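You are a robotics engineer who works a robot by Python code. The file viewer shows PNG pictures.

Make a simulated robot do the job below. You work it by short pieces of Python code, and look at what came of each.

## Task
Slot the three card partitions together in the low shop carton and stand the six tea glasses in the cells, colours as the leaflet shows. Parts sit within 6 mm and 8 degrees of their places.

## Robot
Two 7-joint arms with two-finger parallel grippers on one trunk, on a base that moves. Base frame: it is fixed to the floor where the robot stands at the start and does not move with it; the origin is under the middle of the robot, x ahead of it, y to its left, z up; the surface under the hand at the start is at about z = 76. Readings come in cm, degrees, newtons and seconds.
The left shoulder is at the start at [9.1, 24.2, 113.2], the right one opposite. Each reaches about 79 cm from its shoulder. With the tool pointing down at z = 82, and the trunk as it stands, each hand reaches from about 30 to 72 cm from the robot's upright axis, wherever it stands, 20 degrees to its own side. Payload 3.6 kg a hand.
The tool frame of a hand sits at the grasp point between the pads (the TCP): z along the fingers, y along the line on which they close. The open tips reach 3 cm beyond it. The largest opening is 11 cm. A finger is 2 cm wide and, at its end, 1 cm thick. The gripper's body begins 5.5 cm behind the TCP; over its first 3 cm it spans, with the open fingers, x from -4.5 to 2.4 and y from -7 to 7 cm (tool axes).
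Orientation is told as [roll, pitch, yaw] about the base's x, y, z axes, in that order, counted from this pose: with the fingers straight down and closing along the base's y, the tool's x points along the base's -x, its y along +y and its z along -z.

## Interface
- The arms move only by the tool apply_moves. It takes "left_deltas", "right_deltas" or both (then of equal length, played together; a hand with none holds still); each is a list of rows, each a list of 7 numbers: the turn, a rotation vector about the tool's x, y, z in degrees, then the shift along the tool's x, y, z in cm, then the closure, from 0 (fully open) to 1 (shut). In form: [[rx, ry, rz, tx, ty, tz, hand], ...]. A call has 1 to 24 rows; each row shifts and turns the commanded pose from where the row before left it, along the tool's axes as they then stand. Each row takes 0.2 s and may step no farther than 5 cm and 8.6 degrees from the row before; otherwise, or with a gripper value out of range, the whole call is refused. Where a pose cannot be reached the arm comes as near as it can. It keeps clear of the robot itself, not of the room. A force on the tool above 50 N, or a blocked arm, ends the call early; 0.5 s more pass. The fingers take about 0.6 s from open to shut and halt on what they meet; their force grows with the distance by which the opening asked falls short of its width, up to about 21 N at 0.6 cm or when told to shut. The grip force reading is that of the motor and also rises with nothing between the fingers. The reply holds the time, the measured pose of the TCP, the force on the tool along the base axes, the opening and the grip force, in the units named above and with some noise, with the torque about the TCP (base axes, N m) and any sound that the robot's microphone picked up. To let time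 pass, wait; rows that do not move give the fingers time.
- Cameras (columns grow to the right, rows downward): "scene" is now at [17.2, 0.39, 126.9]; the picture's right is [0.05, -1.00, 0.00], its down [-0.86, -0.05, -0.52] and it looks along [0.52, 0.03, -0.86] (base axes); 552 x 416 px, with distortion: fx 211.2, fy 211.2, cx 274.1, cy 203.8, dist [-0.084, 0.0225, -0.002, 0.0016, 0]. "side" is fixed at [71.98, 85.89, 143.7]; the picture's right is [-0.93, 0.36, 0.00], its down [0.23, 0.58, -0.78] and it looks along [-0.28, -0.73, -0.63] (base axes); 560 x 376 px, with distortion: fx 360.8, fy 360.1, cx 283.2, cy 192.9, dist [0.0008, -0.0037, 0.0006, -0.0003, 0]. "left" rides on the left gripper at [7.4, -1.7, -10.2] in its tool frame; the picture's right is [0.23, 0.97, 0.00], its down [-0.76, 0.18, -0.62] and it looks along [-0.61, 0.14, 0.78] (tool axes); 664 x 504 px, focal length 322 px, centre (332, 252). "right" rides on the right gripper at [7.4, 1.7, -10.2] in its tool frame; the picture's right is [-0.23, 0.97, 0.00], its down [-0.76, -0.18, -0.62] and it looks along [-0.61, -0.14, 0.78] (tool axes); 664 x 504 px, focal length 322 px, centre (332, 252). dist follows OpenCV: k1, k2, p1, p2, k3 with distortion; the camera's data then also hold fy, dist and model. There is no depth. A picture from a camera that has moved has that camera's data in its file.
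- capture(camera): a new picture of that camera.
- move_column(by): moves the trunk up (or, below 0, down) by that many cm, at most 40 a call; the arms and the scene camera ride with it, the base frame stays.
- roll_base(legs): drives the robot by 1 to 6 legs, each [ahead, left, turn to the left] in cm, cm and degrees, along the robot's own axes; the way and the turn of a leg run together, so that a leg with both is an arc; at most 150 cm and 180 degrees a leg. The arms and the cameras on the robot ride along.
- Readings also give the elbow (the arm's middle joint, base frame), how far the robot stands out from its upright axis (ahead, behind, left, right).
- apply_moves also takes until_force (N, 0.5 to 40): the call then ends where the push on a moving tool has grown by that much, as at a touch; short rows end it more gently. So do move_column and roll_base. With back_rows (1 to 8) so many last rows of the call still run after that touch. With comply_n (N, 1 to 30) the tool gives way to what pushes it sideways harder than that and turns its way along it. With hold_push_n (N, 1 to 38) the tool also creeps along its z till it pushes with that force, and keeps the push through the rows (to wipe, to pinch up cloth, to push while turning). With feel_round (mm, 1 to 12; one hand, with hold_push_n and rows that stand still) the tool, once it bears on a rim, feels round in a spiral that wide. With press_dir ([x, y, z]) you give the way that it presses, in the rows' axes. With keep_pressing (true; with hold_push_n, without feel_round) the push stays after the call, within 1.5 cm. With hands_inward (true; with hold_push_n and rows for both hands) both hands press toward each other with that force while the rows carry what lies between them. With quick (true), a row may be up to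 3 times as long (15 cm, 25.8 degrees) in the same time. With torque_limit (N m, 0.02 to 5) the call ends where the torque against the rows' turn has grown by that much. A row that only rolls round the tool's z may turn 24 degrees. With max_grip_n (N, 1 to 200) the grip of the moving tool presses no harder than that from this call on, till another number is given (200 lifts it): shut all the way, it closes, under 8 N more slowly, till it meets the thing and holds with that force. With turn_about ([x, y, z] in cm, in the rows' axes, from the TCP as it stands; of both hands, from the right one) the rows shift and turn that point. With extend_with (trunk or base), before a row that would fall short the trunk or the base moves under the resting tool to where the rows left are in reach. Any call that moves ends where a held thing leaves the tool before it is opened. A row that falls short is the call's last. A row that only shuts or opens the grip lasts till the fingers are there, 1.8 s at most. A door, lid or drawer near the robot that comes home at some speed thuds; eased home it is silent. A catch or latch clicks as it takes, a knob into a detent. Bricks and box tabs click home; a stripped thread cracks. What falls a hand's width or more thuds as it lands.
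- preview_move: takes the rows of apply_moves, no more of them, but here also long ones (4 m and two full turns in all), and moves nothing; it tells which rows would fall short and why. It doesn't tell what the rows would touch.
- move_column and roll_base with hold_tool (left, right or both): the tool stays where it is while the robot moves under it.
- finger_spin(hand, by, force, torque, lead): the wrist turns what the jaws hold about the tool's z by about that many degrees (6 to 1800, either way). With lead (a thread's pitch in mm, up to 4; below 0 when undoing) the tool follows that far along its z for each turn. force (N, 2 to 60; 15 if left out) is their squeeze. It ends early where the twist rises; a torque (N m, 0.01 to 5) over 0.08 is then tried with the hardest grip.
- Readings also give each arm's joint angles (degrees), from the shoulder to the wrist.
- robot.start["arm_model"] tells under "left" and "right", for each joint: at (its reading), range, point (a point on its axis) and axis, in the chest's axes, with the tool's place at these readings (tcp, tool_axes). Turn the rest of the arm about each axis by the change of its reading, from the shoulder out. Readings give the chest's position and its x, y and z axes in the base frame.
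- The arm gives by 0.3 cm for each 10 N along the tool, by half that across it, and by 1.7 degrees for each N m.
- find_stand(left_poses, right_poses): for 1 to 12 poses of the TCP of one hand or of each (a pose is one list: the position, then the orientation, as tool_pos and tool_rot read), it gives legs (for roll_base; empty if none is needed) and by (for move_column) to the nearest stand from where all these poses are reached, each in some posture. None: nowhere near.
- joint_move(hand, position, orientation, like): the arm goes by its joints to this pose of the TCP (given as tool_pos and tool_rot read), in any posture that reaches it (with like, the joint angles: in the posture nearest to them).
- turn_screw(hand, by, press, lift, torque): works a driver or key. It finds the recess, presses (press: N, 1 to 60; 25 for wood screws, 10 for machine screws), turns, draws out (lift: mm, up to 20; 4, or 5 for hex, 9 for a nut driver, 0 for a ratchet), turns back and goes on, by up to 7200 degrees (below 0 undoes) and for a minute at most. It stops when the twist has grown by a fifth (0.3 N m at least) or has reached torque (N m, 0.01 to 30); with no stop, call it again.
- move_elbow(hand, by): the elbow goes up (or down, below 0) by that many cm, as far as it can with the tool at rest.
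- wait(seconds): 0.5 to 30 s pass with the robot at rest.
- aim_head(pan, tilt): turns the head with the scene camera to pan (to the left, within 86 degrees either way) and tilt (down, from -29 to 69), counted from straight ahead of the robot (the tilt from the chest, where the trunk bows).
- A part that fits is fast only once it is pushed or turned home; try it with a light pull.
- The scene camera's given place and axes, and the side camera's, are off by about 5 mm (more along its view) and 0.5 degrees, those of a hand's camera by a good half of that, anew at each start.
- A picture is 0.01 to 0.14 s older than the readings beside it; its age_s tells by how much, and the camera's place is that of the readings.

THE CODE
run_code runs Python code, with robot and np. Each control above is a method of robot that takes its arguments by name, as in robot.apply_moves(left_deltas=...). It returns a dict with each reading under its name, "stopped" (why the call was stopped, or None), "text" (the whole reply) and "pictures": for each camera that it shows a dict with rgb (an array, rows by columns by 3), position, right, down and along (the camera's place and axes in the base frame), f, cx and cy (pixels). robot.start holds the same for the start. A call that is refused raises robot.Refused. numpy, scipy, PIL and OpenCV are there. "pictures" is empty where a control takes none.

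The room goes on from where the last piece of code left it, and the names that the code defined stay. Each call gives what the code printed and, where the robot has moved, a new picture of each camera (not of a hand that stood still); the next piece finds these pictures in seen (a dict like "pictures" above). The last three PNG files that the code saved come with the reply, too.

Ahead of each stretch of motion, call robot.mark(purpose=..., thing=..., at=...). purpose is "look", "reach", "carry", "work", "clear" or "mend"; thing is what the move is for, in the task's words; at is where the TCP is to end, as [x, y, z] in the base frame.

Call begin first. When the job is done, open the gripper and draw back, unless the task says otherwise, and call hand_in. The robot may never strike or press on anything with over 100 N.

Request:
begin()

```text
The code runs in /workdir/runs/start0.
time: 0.0
left_tool_pos: [35.03, 21.7, 107.0]
left_tool_rot: [-0.2, 0.1, 0.1]
left_force: [0.0, -0.2, 0.8]
left_moment: [0.0, -0.05, -0.02]
left_width: 11.02
left_gripper_force: 0.1
left_joint angles: [107.7, 55.3, -67.1, 133.7, -118.6, 136.5, -148.7]
left_elbow: [29.02, 48.24, 116.47]
right_tool_pos: [34.48, -5.4, 106.3]
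right_tool_rot: [0.0, 0.1, 0.0]
right_force: [-0.3, 1.1, 1.6]
right_moment: [0.02, -0.02, 0.0]
right_width: 10.99
right_gripper_force: 0.0
right_joint angles: [114.6, 22.9, -77.6, 123.0, -111.4, 120.8, -118.6]
right_elbow: [38.04, -33.7, 120.54]
trunk travel left (down, up): [-24.9, 51.5]
robot x, y, heading: [-0.17, -0.21, 0.2]
stands out: [44.7, 27.7, 55.3, 39.8]
chest position: [7.17, -0.03, 113.5]
chest axes: [[0.9802, 0.0, -0.198], [0.0, 1.0, -0.0001], [0.198, 0.0001, 0.9802]]
head pan, tilt: [3.1, 58.9]
at 0 s; pictures: scene, right, left, side
```

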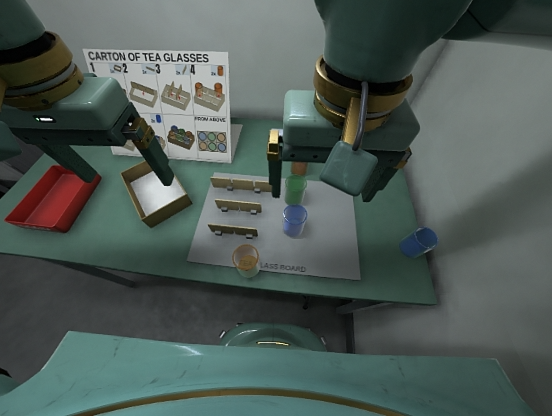

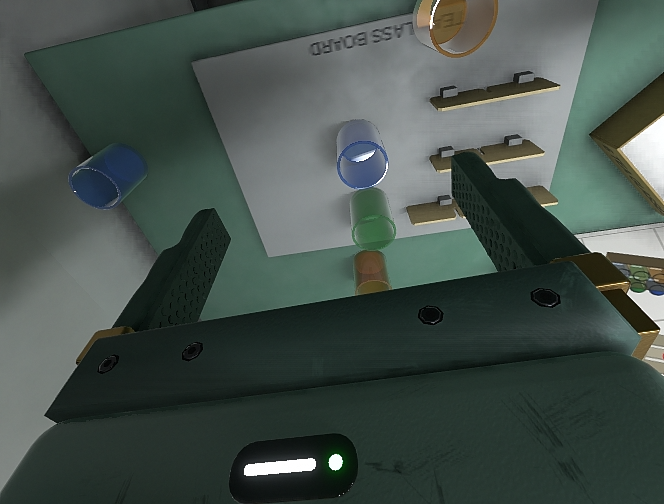

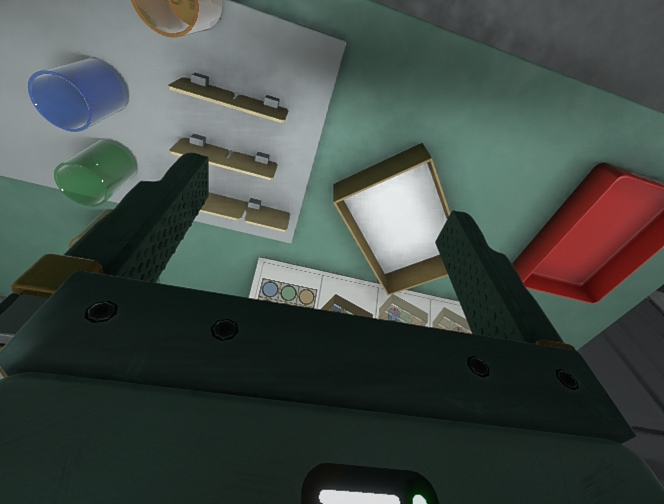

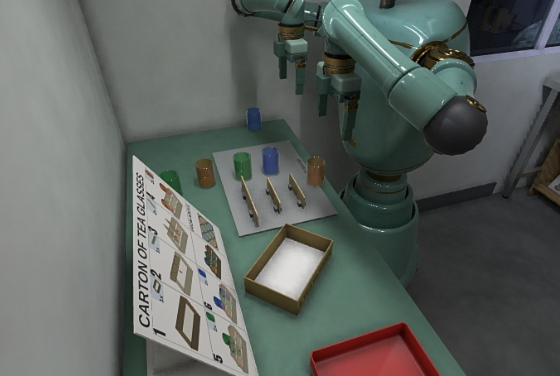

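```python
from PIL import Image
import cv2, os, json
print(os.getcwd())
S=robot.start
print(S.keys())
for k,v in S['pictures'].items():
    print(k,{a:b for a,b in v.items() if a!='rgb'})
print(S['arm_model'])
def crop(p,box,s,name):
    im=Image.fromarray(p['rgb'] if isinstance(p,dict) else p).crop(box)
    im=im.resize((im.width*s,im.height*s),Image.LANCZOS); im.save(name)
P=S['pictures']
crop(P['scene'],(70,35,250,175),6,'a.png')
crop(P['side'],(120,140,280,376),5,'b.png')
crop(P['side'],(140,90,360,330),5,'c.png')
```

```text
/workdir/runs/start0
dict_keys(['stopped', 'text', 'time', 'left_tool_pos', 'left_tool_rot', 'left_force', 'left_moment', 'left_width', 'left_gripper_force', 'left_joint angles', 'left_elbow', 'right_tool_pos', 'right_tool_rot', 'right_force', 'right_moment', 'right_width', 'right_gripper_force', 'right_joint angles', 'right_elbow', 'trunk travel left (down, up)', 'robot x, y, heading', 'stands out', 'chest position', 'chest axes', 'head pan, tilt', 'pictures', 'arm_model'])
scene {'position': array([ 17.2 ,   0.39, 126.9 ]), 'right': array([ 5.360e-02, -9.986e-01,  1.000e-04]), 'down': array([-0.8555, -0.046 , -0.5157]), 'along': array([ 0.515 ,  0.0276, -0.8568]), 'f': 211.2, 'cx': 274.1, 'cy': 203.8, 'fy': 211.2, 'dist': array([-0.084 ,  0.0225, -0.002 ,  0.0016,  0.    ]), 'model': 'radial', 'age_s': 0.123}
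right {'position': array([ 27.15,  -3.49, 116.59]), 'right': array([2.258e-01, 9.742e-01, 6.000e-04]), 'down': array([ 0.763 , -0.1774,  0.6216]), 'along': array([ 0.6056, -0.1399, -0.7833]), 'f': 321.9, 'cx': 332.0, 'cy': 252.0, 'age_s': 0.124}
left {'position': array([ 27.87,  20.03, 117.39]), 'right': array([-0.2291,  0.9734, -0.0012]), 'down': array([0.762 , 0.1801, 0.622 ]), 'along': array([ 0.6057,  0.1416, -0.783 ]), 'f': 321.9, 'cx': 332.0, 'cy': 252.0, 'age_s': 0.1}
side {'position': array([ 71.98,  85.89, 143.7 ]), 'right': array([-0.9328,  0.3604,  0.    ]), 'down': array([ 0.226 ,  0.585 , -0.7789]), 'along': array([-0.2807, -0.7265, -0.6272]), 'f': 360.8, 'cx': 283.2, 'cy': 192.9, 'fy': 360.1, 'dist': array([ 0.0008, -0.0037,  0.0006, -0.0003,  0.    ]), 'model': 'radial', 'age_s': 0.122}
{'left': {'at': [107.67, 55.3, -67.11, 133.67, -118.64, 136.54, -148.73], 'range': [[-66.0, 170.0], [-23.0, 147.0], [-147.0, 147.0], [2.0, 144.0], [-164.0, 164.0], [-164.0, 164.0], [-172.0, 172.0]], 'point': [[1.93, 17.36, 0.02], [1.93, 24.16, 0.02], [7.01, 31.86, 1.64], [20.61, 48.28, 7.17], [23.54, 40.23, 11.65], [24.76, 21.69, 17.82], [25.84, 21.67, 12.43]], 'axis': [[0.0, -1.0, -0.0001], [-0.304, -0.0001, 0.9527], [-0.5423, -0.8222, -0.1731], [0.5847, -0.2213, -0.7805], [-0.062, 0.9471, -0.315], [0.341, 0.7423, 0.5768], [-0.1972, 0.0026, 0.9804]], 'slides': [False, False, False, False, False, False, False], 'tcp': [28.5, 21.64, -0.81], 'tool_axes': [[-0.9804, -0.002, -0.1972], [-0.0015, 1.0, -0.0029], [0.1972, -0.0026, -0.9804]]}, 'right': {'at': [114.55, 22.88, -77.6, 123.03, -111.44, 120.78, -118.56], 'range': [[-66.0, 170.0], [-23.0, 147.0], [-147.0, 147.0], [2.0, 144.0], [-164.0, 164.0], [-164.0, 164.0], [-172.0, 172.0]], 'point': [[1.93, -17.38, 0.02], [1.93, -24.18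, 0.02], [9.78, -27.82, 3.6], [28.82, -33.69, 13.0], [29.04, -24.3, 15.31], [24.3, -5.38, 17.02], [25.39, -5.38, 11.63]], 'axis': [[0.0, -1.0, -0.0001], [0.416, 0.0001, -0.9093], [0.8378, -0.3888, 0.3833], [-0.4823, -0.1979, 0.8534], [-0.242, 0.9663, 0.0874], [-0.647, 0.4135, -0.6407], [0.1976, -0.0001, -0.9803]], 'slides': [False, False, False, False, False, False, False], 'tcp': [28.06, -5.38, -1.61], 'tool_axes': [[-0.9803, -0.0006, -0.1976], [-0.0006, 1.0, -0.0002], [0.1976, -0.0001, -0.9803]]}}
at 0 s; pictures: a.png, b.png, c.png
```

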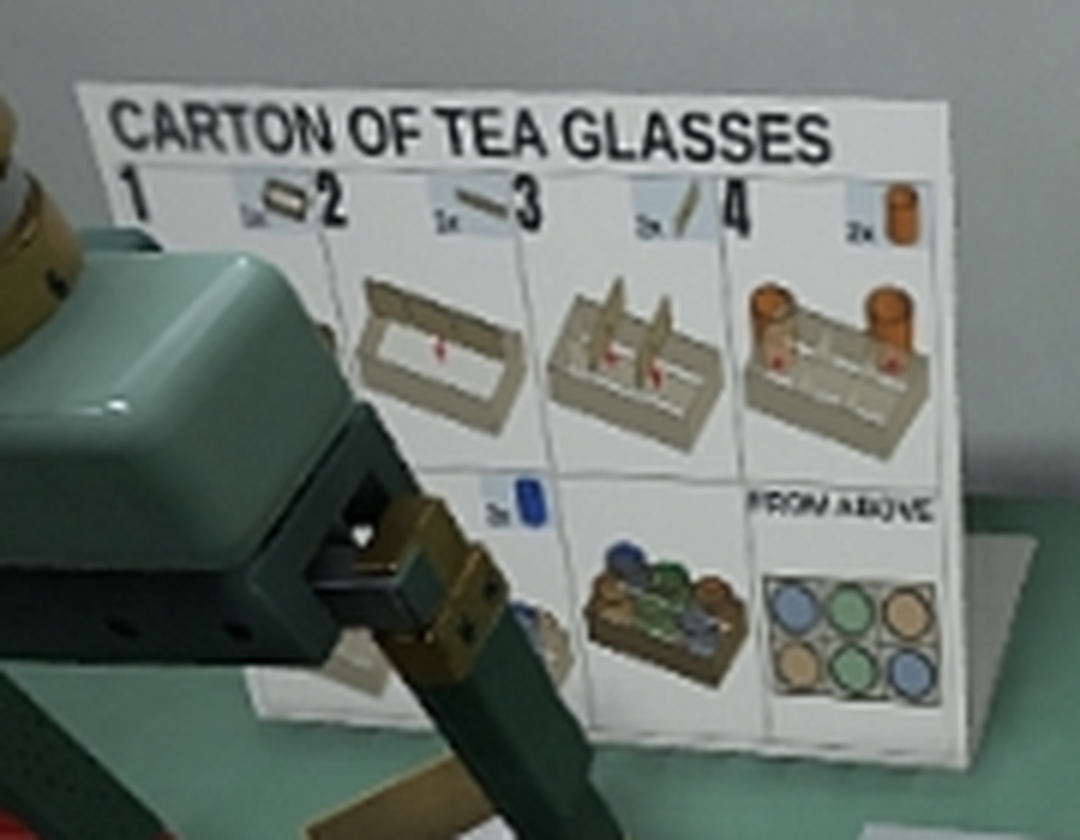

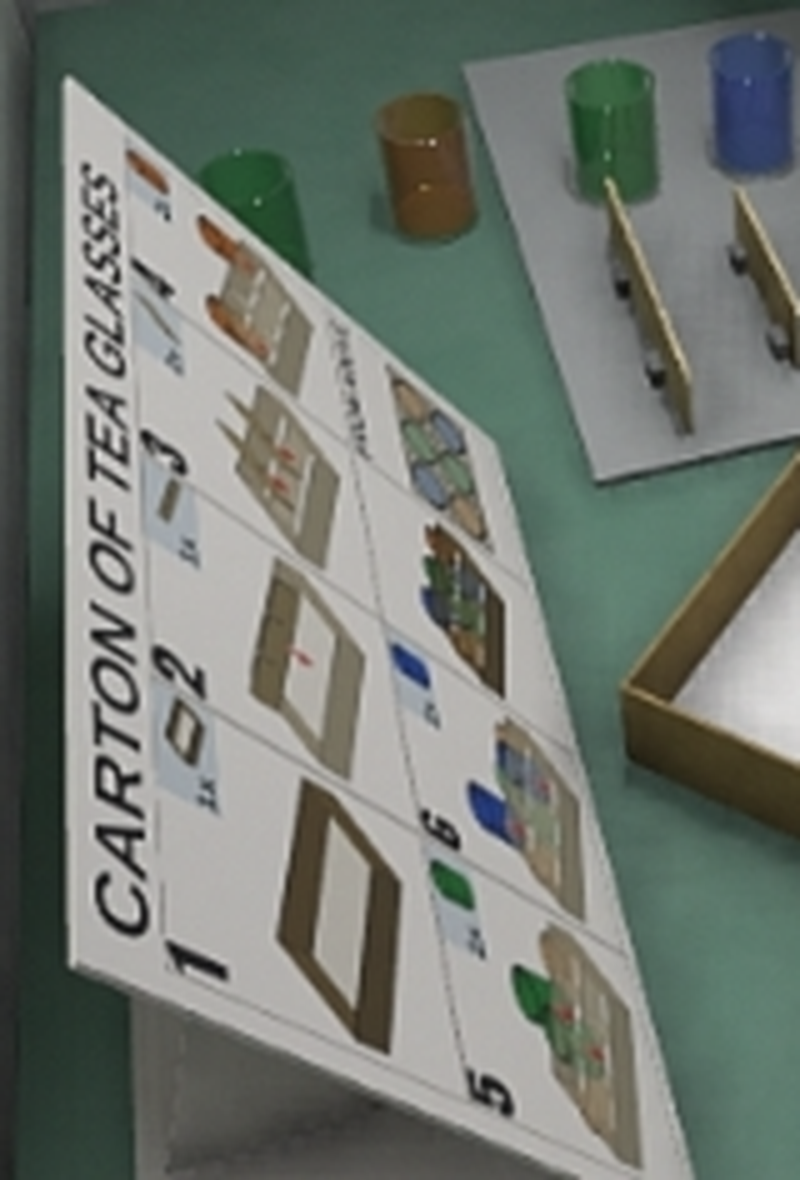

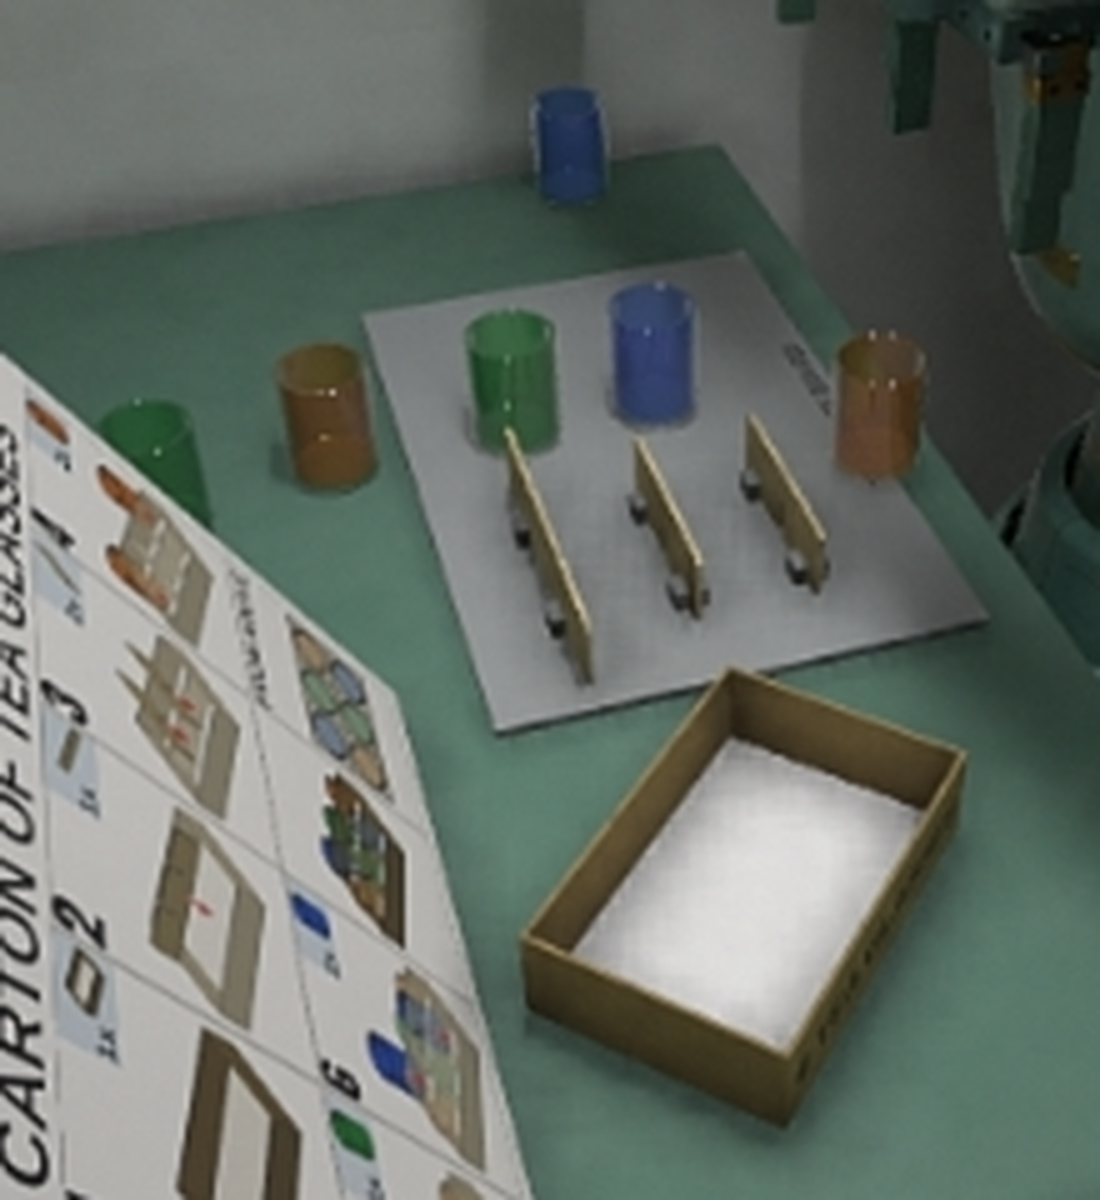

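```python
from scipy.spatial.transform import Rotation as Rot
from scipy.optimize import least_squares
def cap(cam,n=4):
    ps=[]
    for i in range(n):
        r=robot.capture(camera=cam); ps.append(r['pictures'][cam])
    p=dict(ps[-1]); p['rgb']=np.mean([q['rgb'].astype(float) for q in ps],0).round().astype(np.uint8)
    for k in ('position','right','down','along'): p[k]=np.mean([np.array(q[k],float) for q in ps],0)
    p['r']={k:v for k,v in r.items() if k!='pictures'}
    return p
def Kd(p):
    K=np.array([[p['f'],0,p['cx']],[0,p.get('fy',p['f']),p['cy']],[0,0,1.]]); d=np.array(p.get('dist',np.zeros(5)),float); return K,d
def Rc(p): return np.array([p['right'],p['down'],p['along']],float)
def ray(p,uv):
    K,d=Kd(p); x=cv2.undistortPointsIter(np.array(uv,float).reshape(1,1,2),K,d,None,None,(3,50,1e-9)).ravel()
    v=Rc(p).T@np.array([x[0],x[1],1]); return v/np.linalg.norm(v)
def onz(p,uv,z):
    v=ray(p,uv); o=np.array(p['position']); return o+v*(z-o[2])/v[2]
def proj(p,X):
    X=np.atleast_2d(np.array(X,float)); K,d=Kd(p); Y=(X-p['position'])@Rc(p).T
    return cv2.projectPoints(Y.reshape(-1,1,3),np.zeros(3),np.zeros(3),K,d)[0].reshape(-1,2)
def tri(obs):
    A=np.zeros((3,3));b=np.zeros(3)
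    for p,uv in obs:
        v=ray(p,uv);M=np.eye(3)-np.outer(v,v);A+=M;b+=M@p['position']
    X=np.linalg.solve(A,b)
    return X,[np.round(proj(p,X)[0]-uv,1) for p,uv in obs]
from PIL import ImageDraw
def zoom(p,box,s,name,step=10,gamma=1.0,lines=None,pts=None):
    a=p['rgb'] if isinstance(p,dict) else p
    if gamma!=1: a=(255*(a/255.)**gamma).astype(np.uint8)
    im=Image.fromarray(a).crop(box); im=im.resize((im.width*s,im.height*s),Image.BICUBIC)
    d=ImageDraw.Draw(im)
    f=lambda u,v:((u+0.5-box[0])*s,(v+0.5-box[1])*s)
    for u in range((box[0]//step+1)*step,box[2],step):
        x=f(u,0)[0]; d.line([(x,0),(x,8)],fill=(255,255,0)); d.text((x+2,8),str(u),fill=(255,255,0))
        for v in range((box[1]//step+1)*step,box[3],step):
            y=f(u,v)[1]; d.point([(x,y),(x+1,y),(x-1,y),(x,y+1),(x,y-1)],fill=(255,0,255))
    for v in range((box[1]//step+1)*step,box[3],step):
        y=f(0,v)[1]; d.line([(0,y),(8,y)],fill=(255,255,0)); d.text((10,y-5),str(v),fill=(255,255,0))
    if lines is not None:
        for L in lines:
            L=np.array(L,float)
            LL=np.concatenate([np.linspace(L[i],L[i+1],6) for i in range(len(L)-1)])
            d.line([f(*q) for q in proj(p,LL)],fill=(255,0,0),width=1)
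    if pts is not None:
        for q in proj(p,pts):
            x,y=f(*q); d.ellipse([x-3,y-3,x+3,y+3],outline=(0,255,255))
    im.save(name)
np.set_printoptions(precision=2,suppress=True,linewidth=150)
A0={c:cap(c,6) for c in ('scene','side','left','right')}
print(A0['left']['r']['text'])
zoom(A0['left'],(150,55,310,250),6,'a.png',gamma=.7)
zoom(A0['right'],(395,55,575,240),6,'b.png',gamma=.7)
zoom(A0['left'],(320,130,470,310),6,'c.png',gamma=.7)
```

```text
taken
at 0 s; pictures: a.png, b.png, c.png
```

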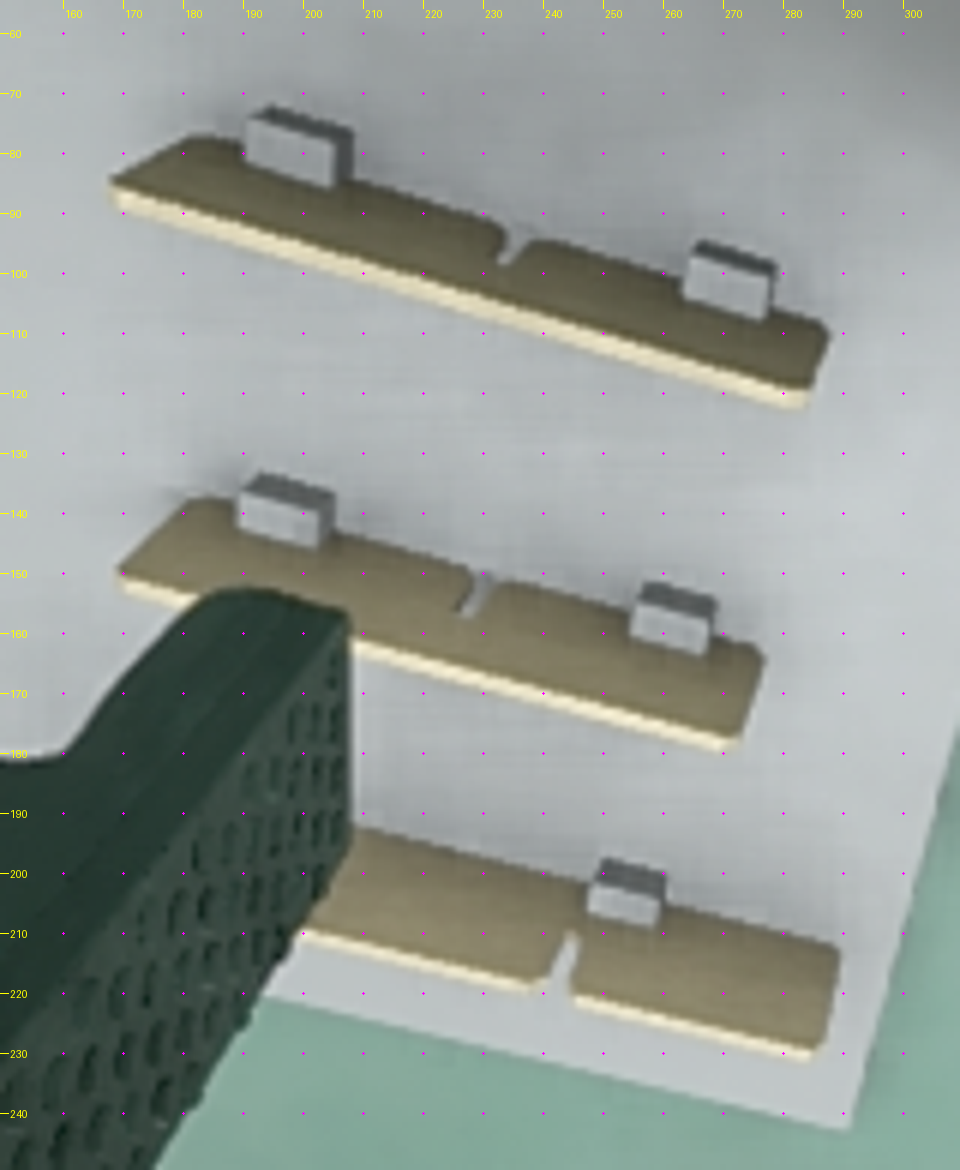

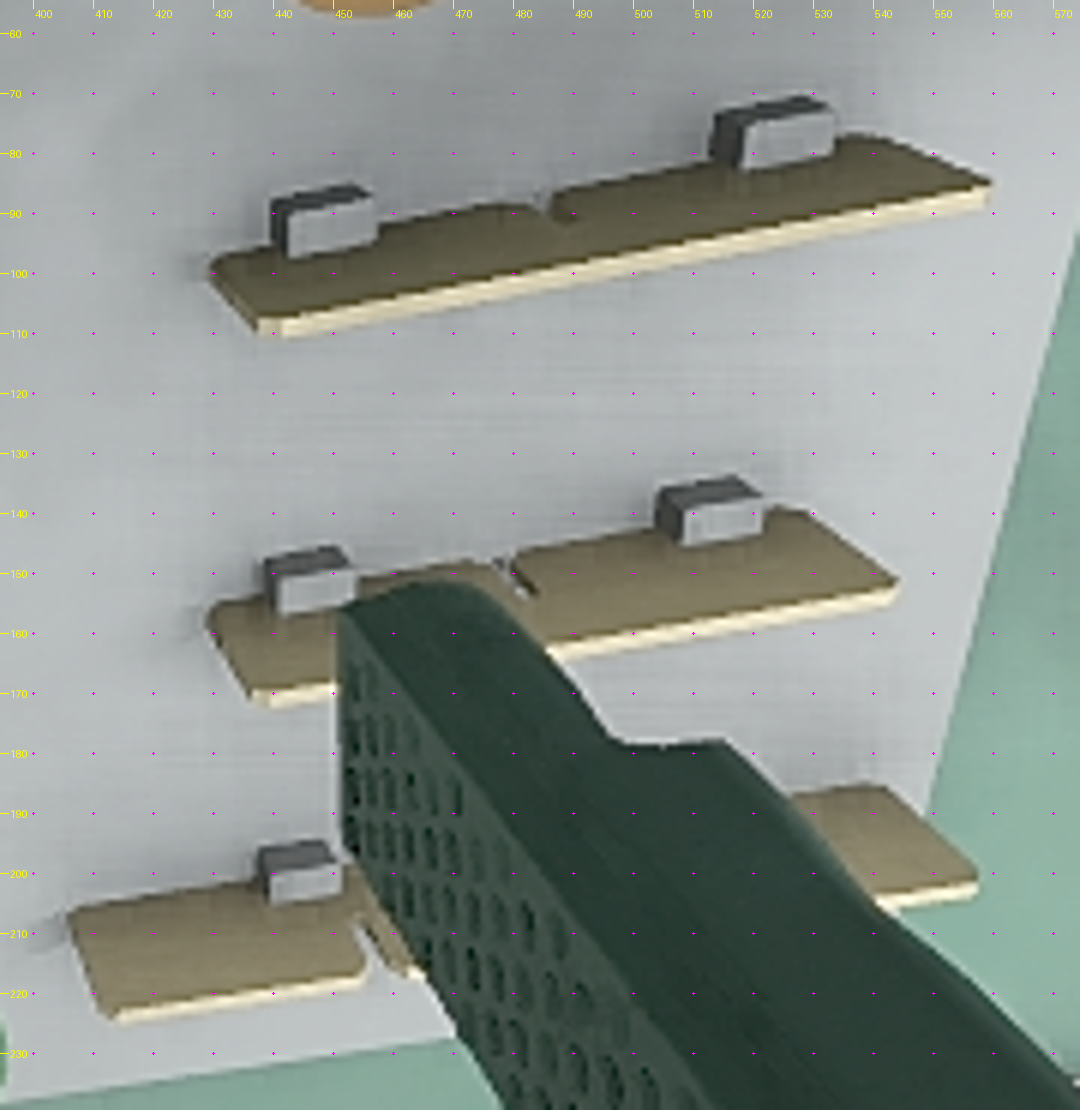

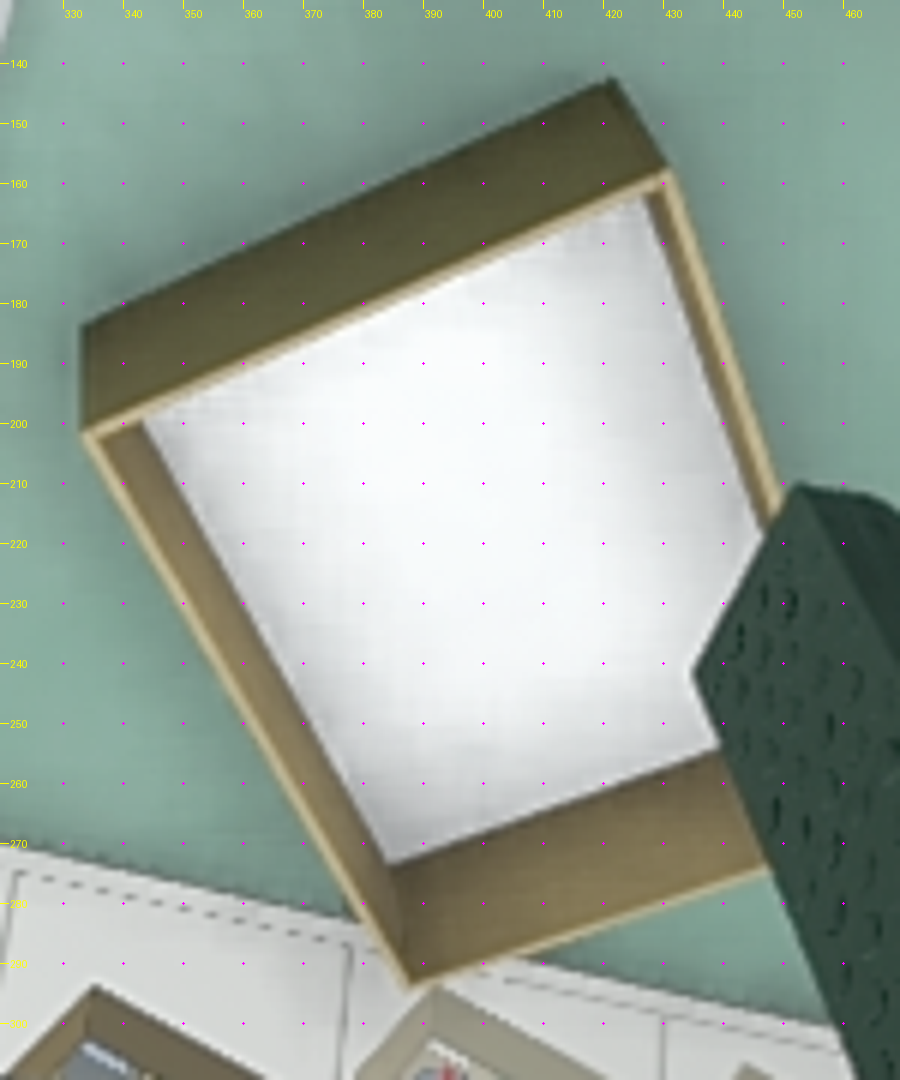

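```python
zoom(A0['scene'],(180,160,320,290),8,'a.png',gamma=.8)
zoom(A0['scene'],(110,150,210,240),10,'b.png',gamma=.8)
zoom(A0['side'],(225,160,345,325),7,'c.png',gamma=.8)
```

```text
at 0 s; pictures: a.png, b.png, c.png
```

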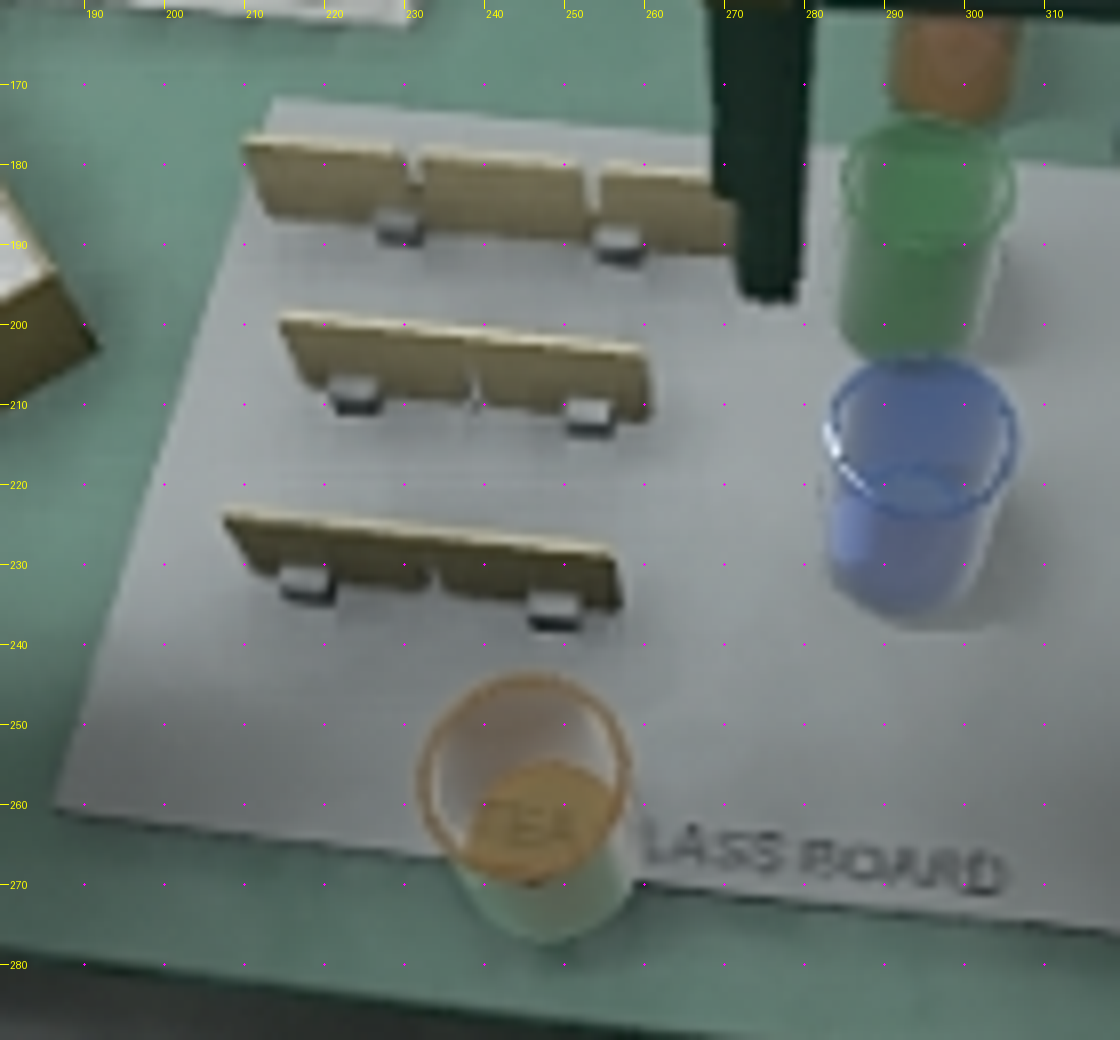

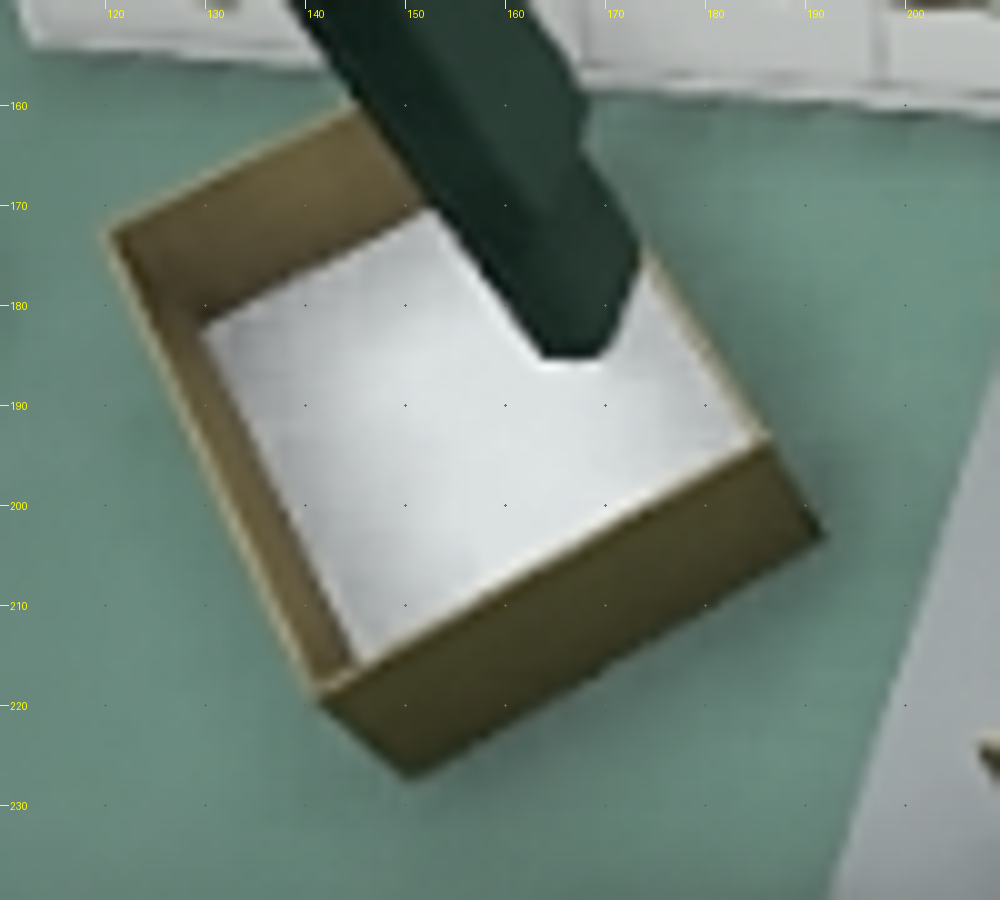

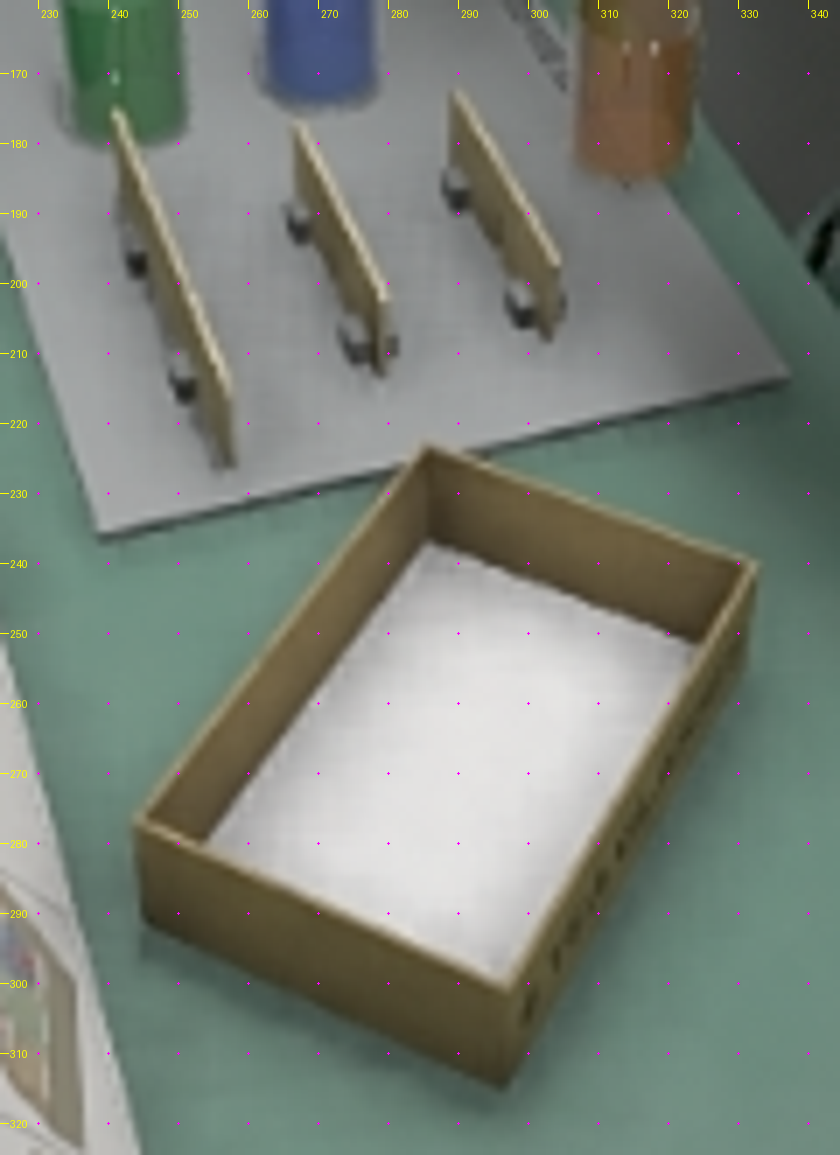

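```python
O={
'C1':dict(scene=(186.6,193.2),side=(285.8,222.8),left=(332.8,201.6)),
'C2':dict(scene=(140.6,219.5),side=(333,240),left=(431,157.3)),
'C3':dict(scene=(119.3,172.5),side=(297.3,301)),
'C4':dict(side=(243.6,277),left=(388,294.3)),
'C1b':dict(scene=(192.2,203),left=(333,183.8)),
'C2b':dict(scene=(150.5,227.7),left=(421.7,142.2)),
'S1a':dict(left=(283.8,121.3),right=(559.3,86.5),scene=(207.5,223.5),side=(304,197)),
'S1b':dict(left=(168.3,86.5),right=(437.5,109.3),scene=(256,228.3),side=(289.7,172.7)),
'S2a':dict(left=(272.6,178.7),right=(544,153),scene=(214.3,199),side=(279.7,202.3)),
'S2b':dict(left=(169.2,150.5),right=(436.7,171),scene=(260,203),side=(267,177)),
'La':dict(left=(285.3,230.3),right=(557.3,202),scene=(209.8,177),side=(257.3,215.7)),
'Lb':dict(right=(412.3,223.8),side=(241.2,175)),
'B1':dict(left=(291.2,242.7),scene=(213.8,171.8),side=(238.6,236)),
'B2':dict(scene=(186,260.5),side=(337.3,213),left=(346,42)),
'B3':dict(right=(192,62),scene=(360,279),side=(289,140.5)),
'B4':dict(right=(268,256),side=(212.7,152.5)),
}
X0={}
for k,o in O.items():
    X,e=tri([(A0[c],uv) for c,uv in o.items()]); X0[k]=X; print(k,X,dict(zip(o,[list(x) for x in e])))
def adj(p,d):
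    q=dict(p); R=Rot.from_rotvec(np.radians(d[3:])).as_matrix()
    M=Rc(p).T
    q['position']=p['position']+M@d[:3]; N=M@R
    q['right'],q['down'],q['along']=N[:,0],N[:,1],N[:,2]; return q
cams=['scene','side','left','right']; keys=list(O)
sig={'scene':[.4,.4,.7,.4,.4,.4],'side':[.4,.4,.7,.4,.4,.4],'left':[.2,.2,.35,.22,.22,.22],'right':[.2,.2,.35,.22,.22,.22]}
def res(x):
    r=[];Q={}
    for i,c in enumerate(cams):
        d=x[6*i:6*i+6];Q[c]=adj(A0[c],d);r+=list(d/sig[c])
    for j,k in enumerate(keys):
        X=x[24+3*j:27+3*j]
        for c,uv in O[k].items(): r+=list((proj(Q[c],X)[0]-uv)/.4)
    return np.array(r)
s=least_squares(res,np.r_[np.zeros(24),np.concatenate([X0[k] for k in keys])])
print(s.cost,s.x[:24].reshape(4,6))
X1={k:s.x[24+3*j:27+3*j] for j,k in enumerate(keys)}
for k in keys: print(k,X1[k])
for a,b in [('C1','C2'),('C4','C3'),('C1','C4'),('C2','C3'),('S1b','S1a'),('S2b','S2a'),('Lb','La'),('B3','B2'),('B4','B1')]:
    d=X1[b]-X1[a];print(a,b,np.linalg.norm(d).round(2),np.degrees(np.arctan2(d[1],d[0])).round(1),(X1[a]+X1[b])/2)
D={c:s.x[6*i:6*i+6].copy() for i,c in enumerate(cams)}
zoom(A0['right'],(320,105,420,305),6,'a.png',gamma=.7)
zoom(A0['side'],(145,95,335,205),6,'b.png',gamma=.7)
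zoom(A0['left'],(15,0,235,220),5,'c.png',gamma=.7)
```

```text
C1 [47.45 24.98 81.12] {'scene': [np.float64(1.5), np.float64(-2.2)], 'side': [np.float64(1.1), np.float64(0.2)], 'left': [np.float64(2.2), np.float64(-2.6)]}
C2 [39.06 34.66 81.21] {'scene': [np.float64(2.3), np.float64(-2.8)], 'side': [np.float64(1.8), np.float64(0.3)], 'left': [np.float64(2.5), np.float64(-3.5)]}
C3 [53.37 47.27 81.18] {'scene': [np.float64(1.7), np.float64(-1.5)], 'side': [np.float64(3.0), np.float64(0.7)]}
C4 [62.26 37.28 81.2 ] {'side': [np.float64(0.1), np.float64(0.1)], 'left': [np.float64(-0.1), np.float64(0.1)]}
C1b [46.72 24.81 77.23] {'scene': [np.float64(0.6), np.float64(-2.0)], 'left': [np.float64(1.8), np.float64(-3.9)]}
C2b [38.91 34.76 76.26] {'scene': [np.float64(1.4), np.float64(-2.1)], 'left': [np.float64(3.4), np.float64(-4.3)]}
S1a [39.1  17.35 81.02] {'left': [np.float64(0.8), np.float64(-3.5)], 'right': [np.float64(2.5), np.float64(-1.5)], 'scene': [np.float64(2.1), np.float64(-2.8)], 'side': [np.float64(1.1), np.float64(0.6)]}
S1b [38.49  5.38 81.  ] {'left': [np.float64(0.6), np.float64(-2.8)], 'right': [np.float64(2.0), np.float64(-1.8)], 'scene': [np.float64(2.0), np.float64(-2.7)], 'side': [np.float64(1.0), np.float64(0.6)]}
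S2a [46.09 17.03 81.06] {'left': [np.float64(1.3), np.float64(-3.0)], 'right': [np.float64(2.2), np.float64(-0.6)], 'scene': [np.float64(2.0), np.float64(-2.3)], 'side': [np.float64(1.0), np.float64(0.5)]}
S2b [45.49  5.05 81.06] {'left': [np.float64(1.2), np.float64(-1.8)], 'right': [np.float64(1.4), np.float64(-1.0)], 'scene': [np.float64(1.8), np.float64(-2.2)], 'side': [np.float64(1.1), np.float64(0.6)]}
La [53.29 19.76 80.98] {'left': [np.float64(2.4), np.float64(-2.7)], 'right': [np.float64(1.6), np.float64(-0.2)], 'scene': [np.float64(2.0), np.float64(-2.2)], 'side': [np.float64(1.0), np.float64(0.3)]}
Lb [52.43  1.44 81.26] {'right': [np.float64(-0.4), np.float64(1.2)], 'side': [np.float64(0.5), np.float64(0.3)]}
B1 [58.75 20.92 76.6 ] {'left': [np.float64(1.8), np.float64(-1.4)], 'scene': [np.float64(1.5), np.float64(-2.0)], 'side': [np.float64(1.6), np.float64(0.5)]}
B2 [30.87 22.31 76.72] {'scene': [np.float64(1.8), np.float64(-3.0)], 'side': [np.float64(1.7), np.float64(0.4)], 'left': [np.float64(1.0), np.float64(-4.1)]}
B3 [ 28.74 -19.56  76.17] {'right': [np.float64(-1.4), np.float64(-4.4)], 'scene': [np.float64(0.9), np.float64(-2.7)], 'side': [np.float64(0.6), np.float64(0.6)]}
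B4 [ 56.57 -20.83  76.78] {'right': [np.float64(-0.3), np.float64(0.8)], 'side': [np.float64(0.3), np.float64(0.3)]}
12.839808256523973 [[ 0.34 -0.5   0.48  0.24  0.16  0.13]
 [ 0.09  0.02 -0.15 -0.15 -0.01 -0.12]
 [ 0.04 -0.17  0.07  0.05  0.13 -0.22]
 [ 0.05  0.06 -0.21  0.02 -0.17  0.3 ]]
C1 [47.74 24.89 80.91]
C2 [39.33 34.61 81.  ]
C3 [53.86 47.15 81.08]
C4 [62.19 37.46 80.89]
C1b [47.63 24.88 76.15]
C2b [39.34 34.59 76.06]
S1a [39.34 17.35 80.92]
S1b [38.73  5.33 80.83]
S2a [46.35 17.   80.93]
S2b [45.71  4.97 80.91]
La [53.55 19.68 80.91]
Lb [52.53  1.53 81.02]
B1 [59.06 20.81 76.33]
B2 [31.12 22.28 76.51]
B3 [ 28.99 -19.65  76.02]
B4 [ 56.68 -21.05  76.34]
C1 C2 12.85 130.9 [43.54 29.75 80.95]
C4 C3 12.78 130.7 [58.02 42.31 80.98]
C1 C4 19.16 41.0 [54.96 31.18 80.9 ]
C2 C3 19.19 40.8 [46.59 40.88 81.04]
S1b S1a 12.04 87.1 [39.03 11.34 80.87]
S2b S2a 12.05 86.9 [46.03 10.98 80.92]
Lb La 18.19 86.8 [53.04 10.6  80.97]
B3 B2 41.98 87.1 [30.05  1.31 76.26]
B4 B1 41.93 86.7 [57.87 -0.12 76.34]
at 0 s; pictures: a.png, b.png, c.png
```

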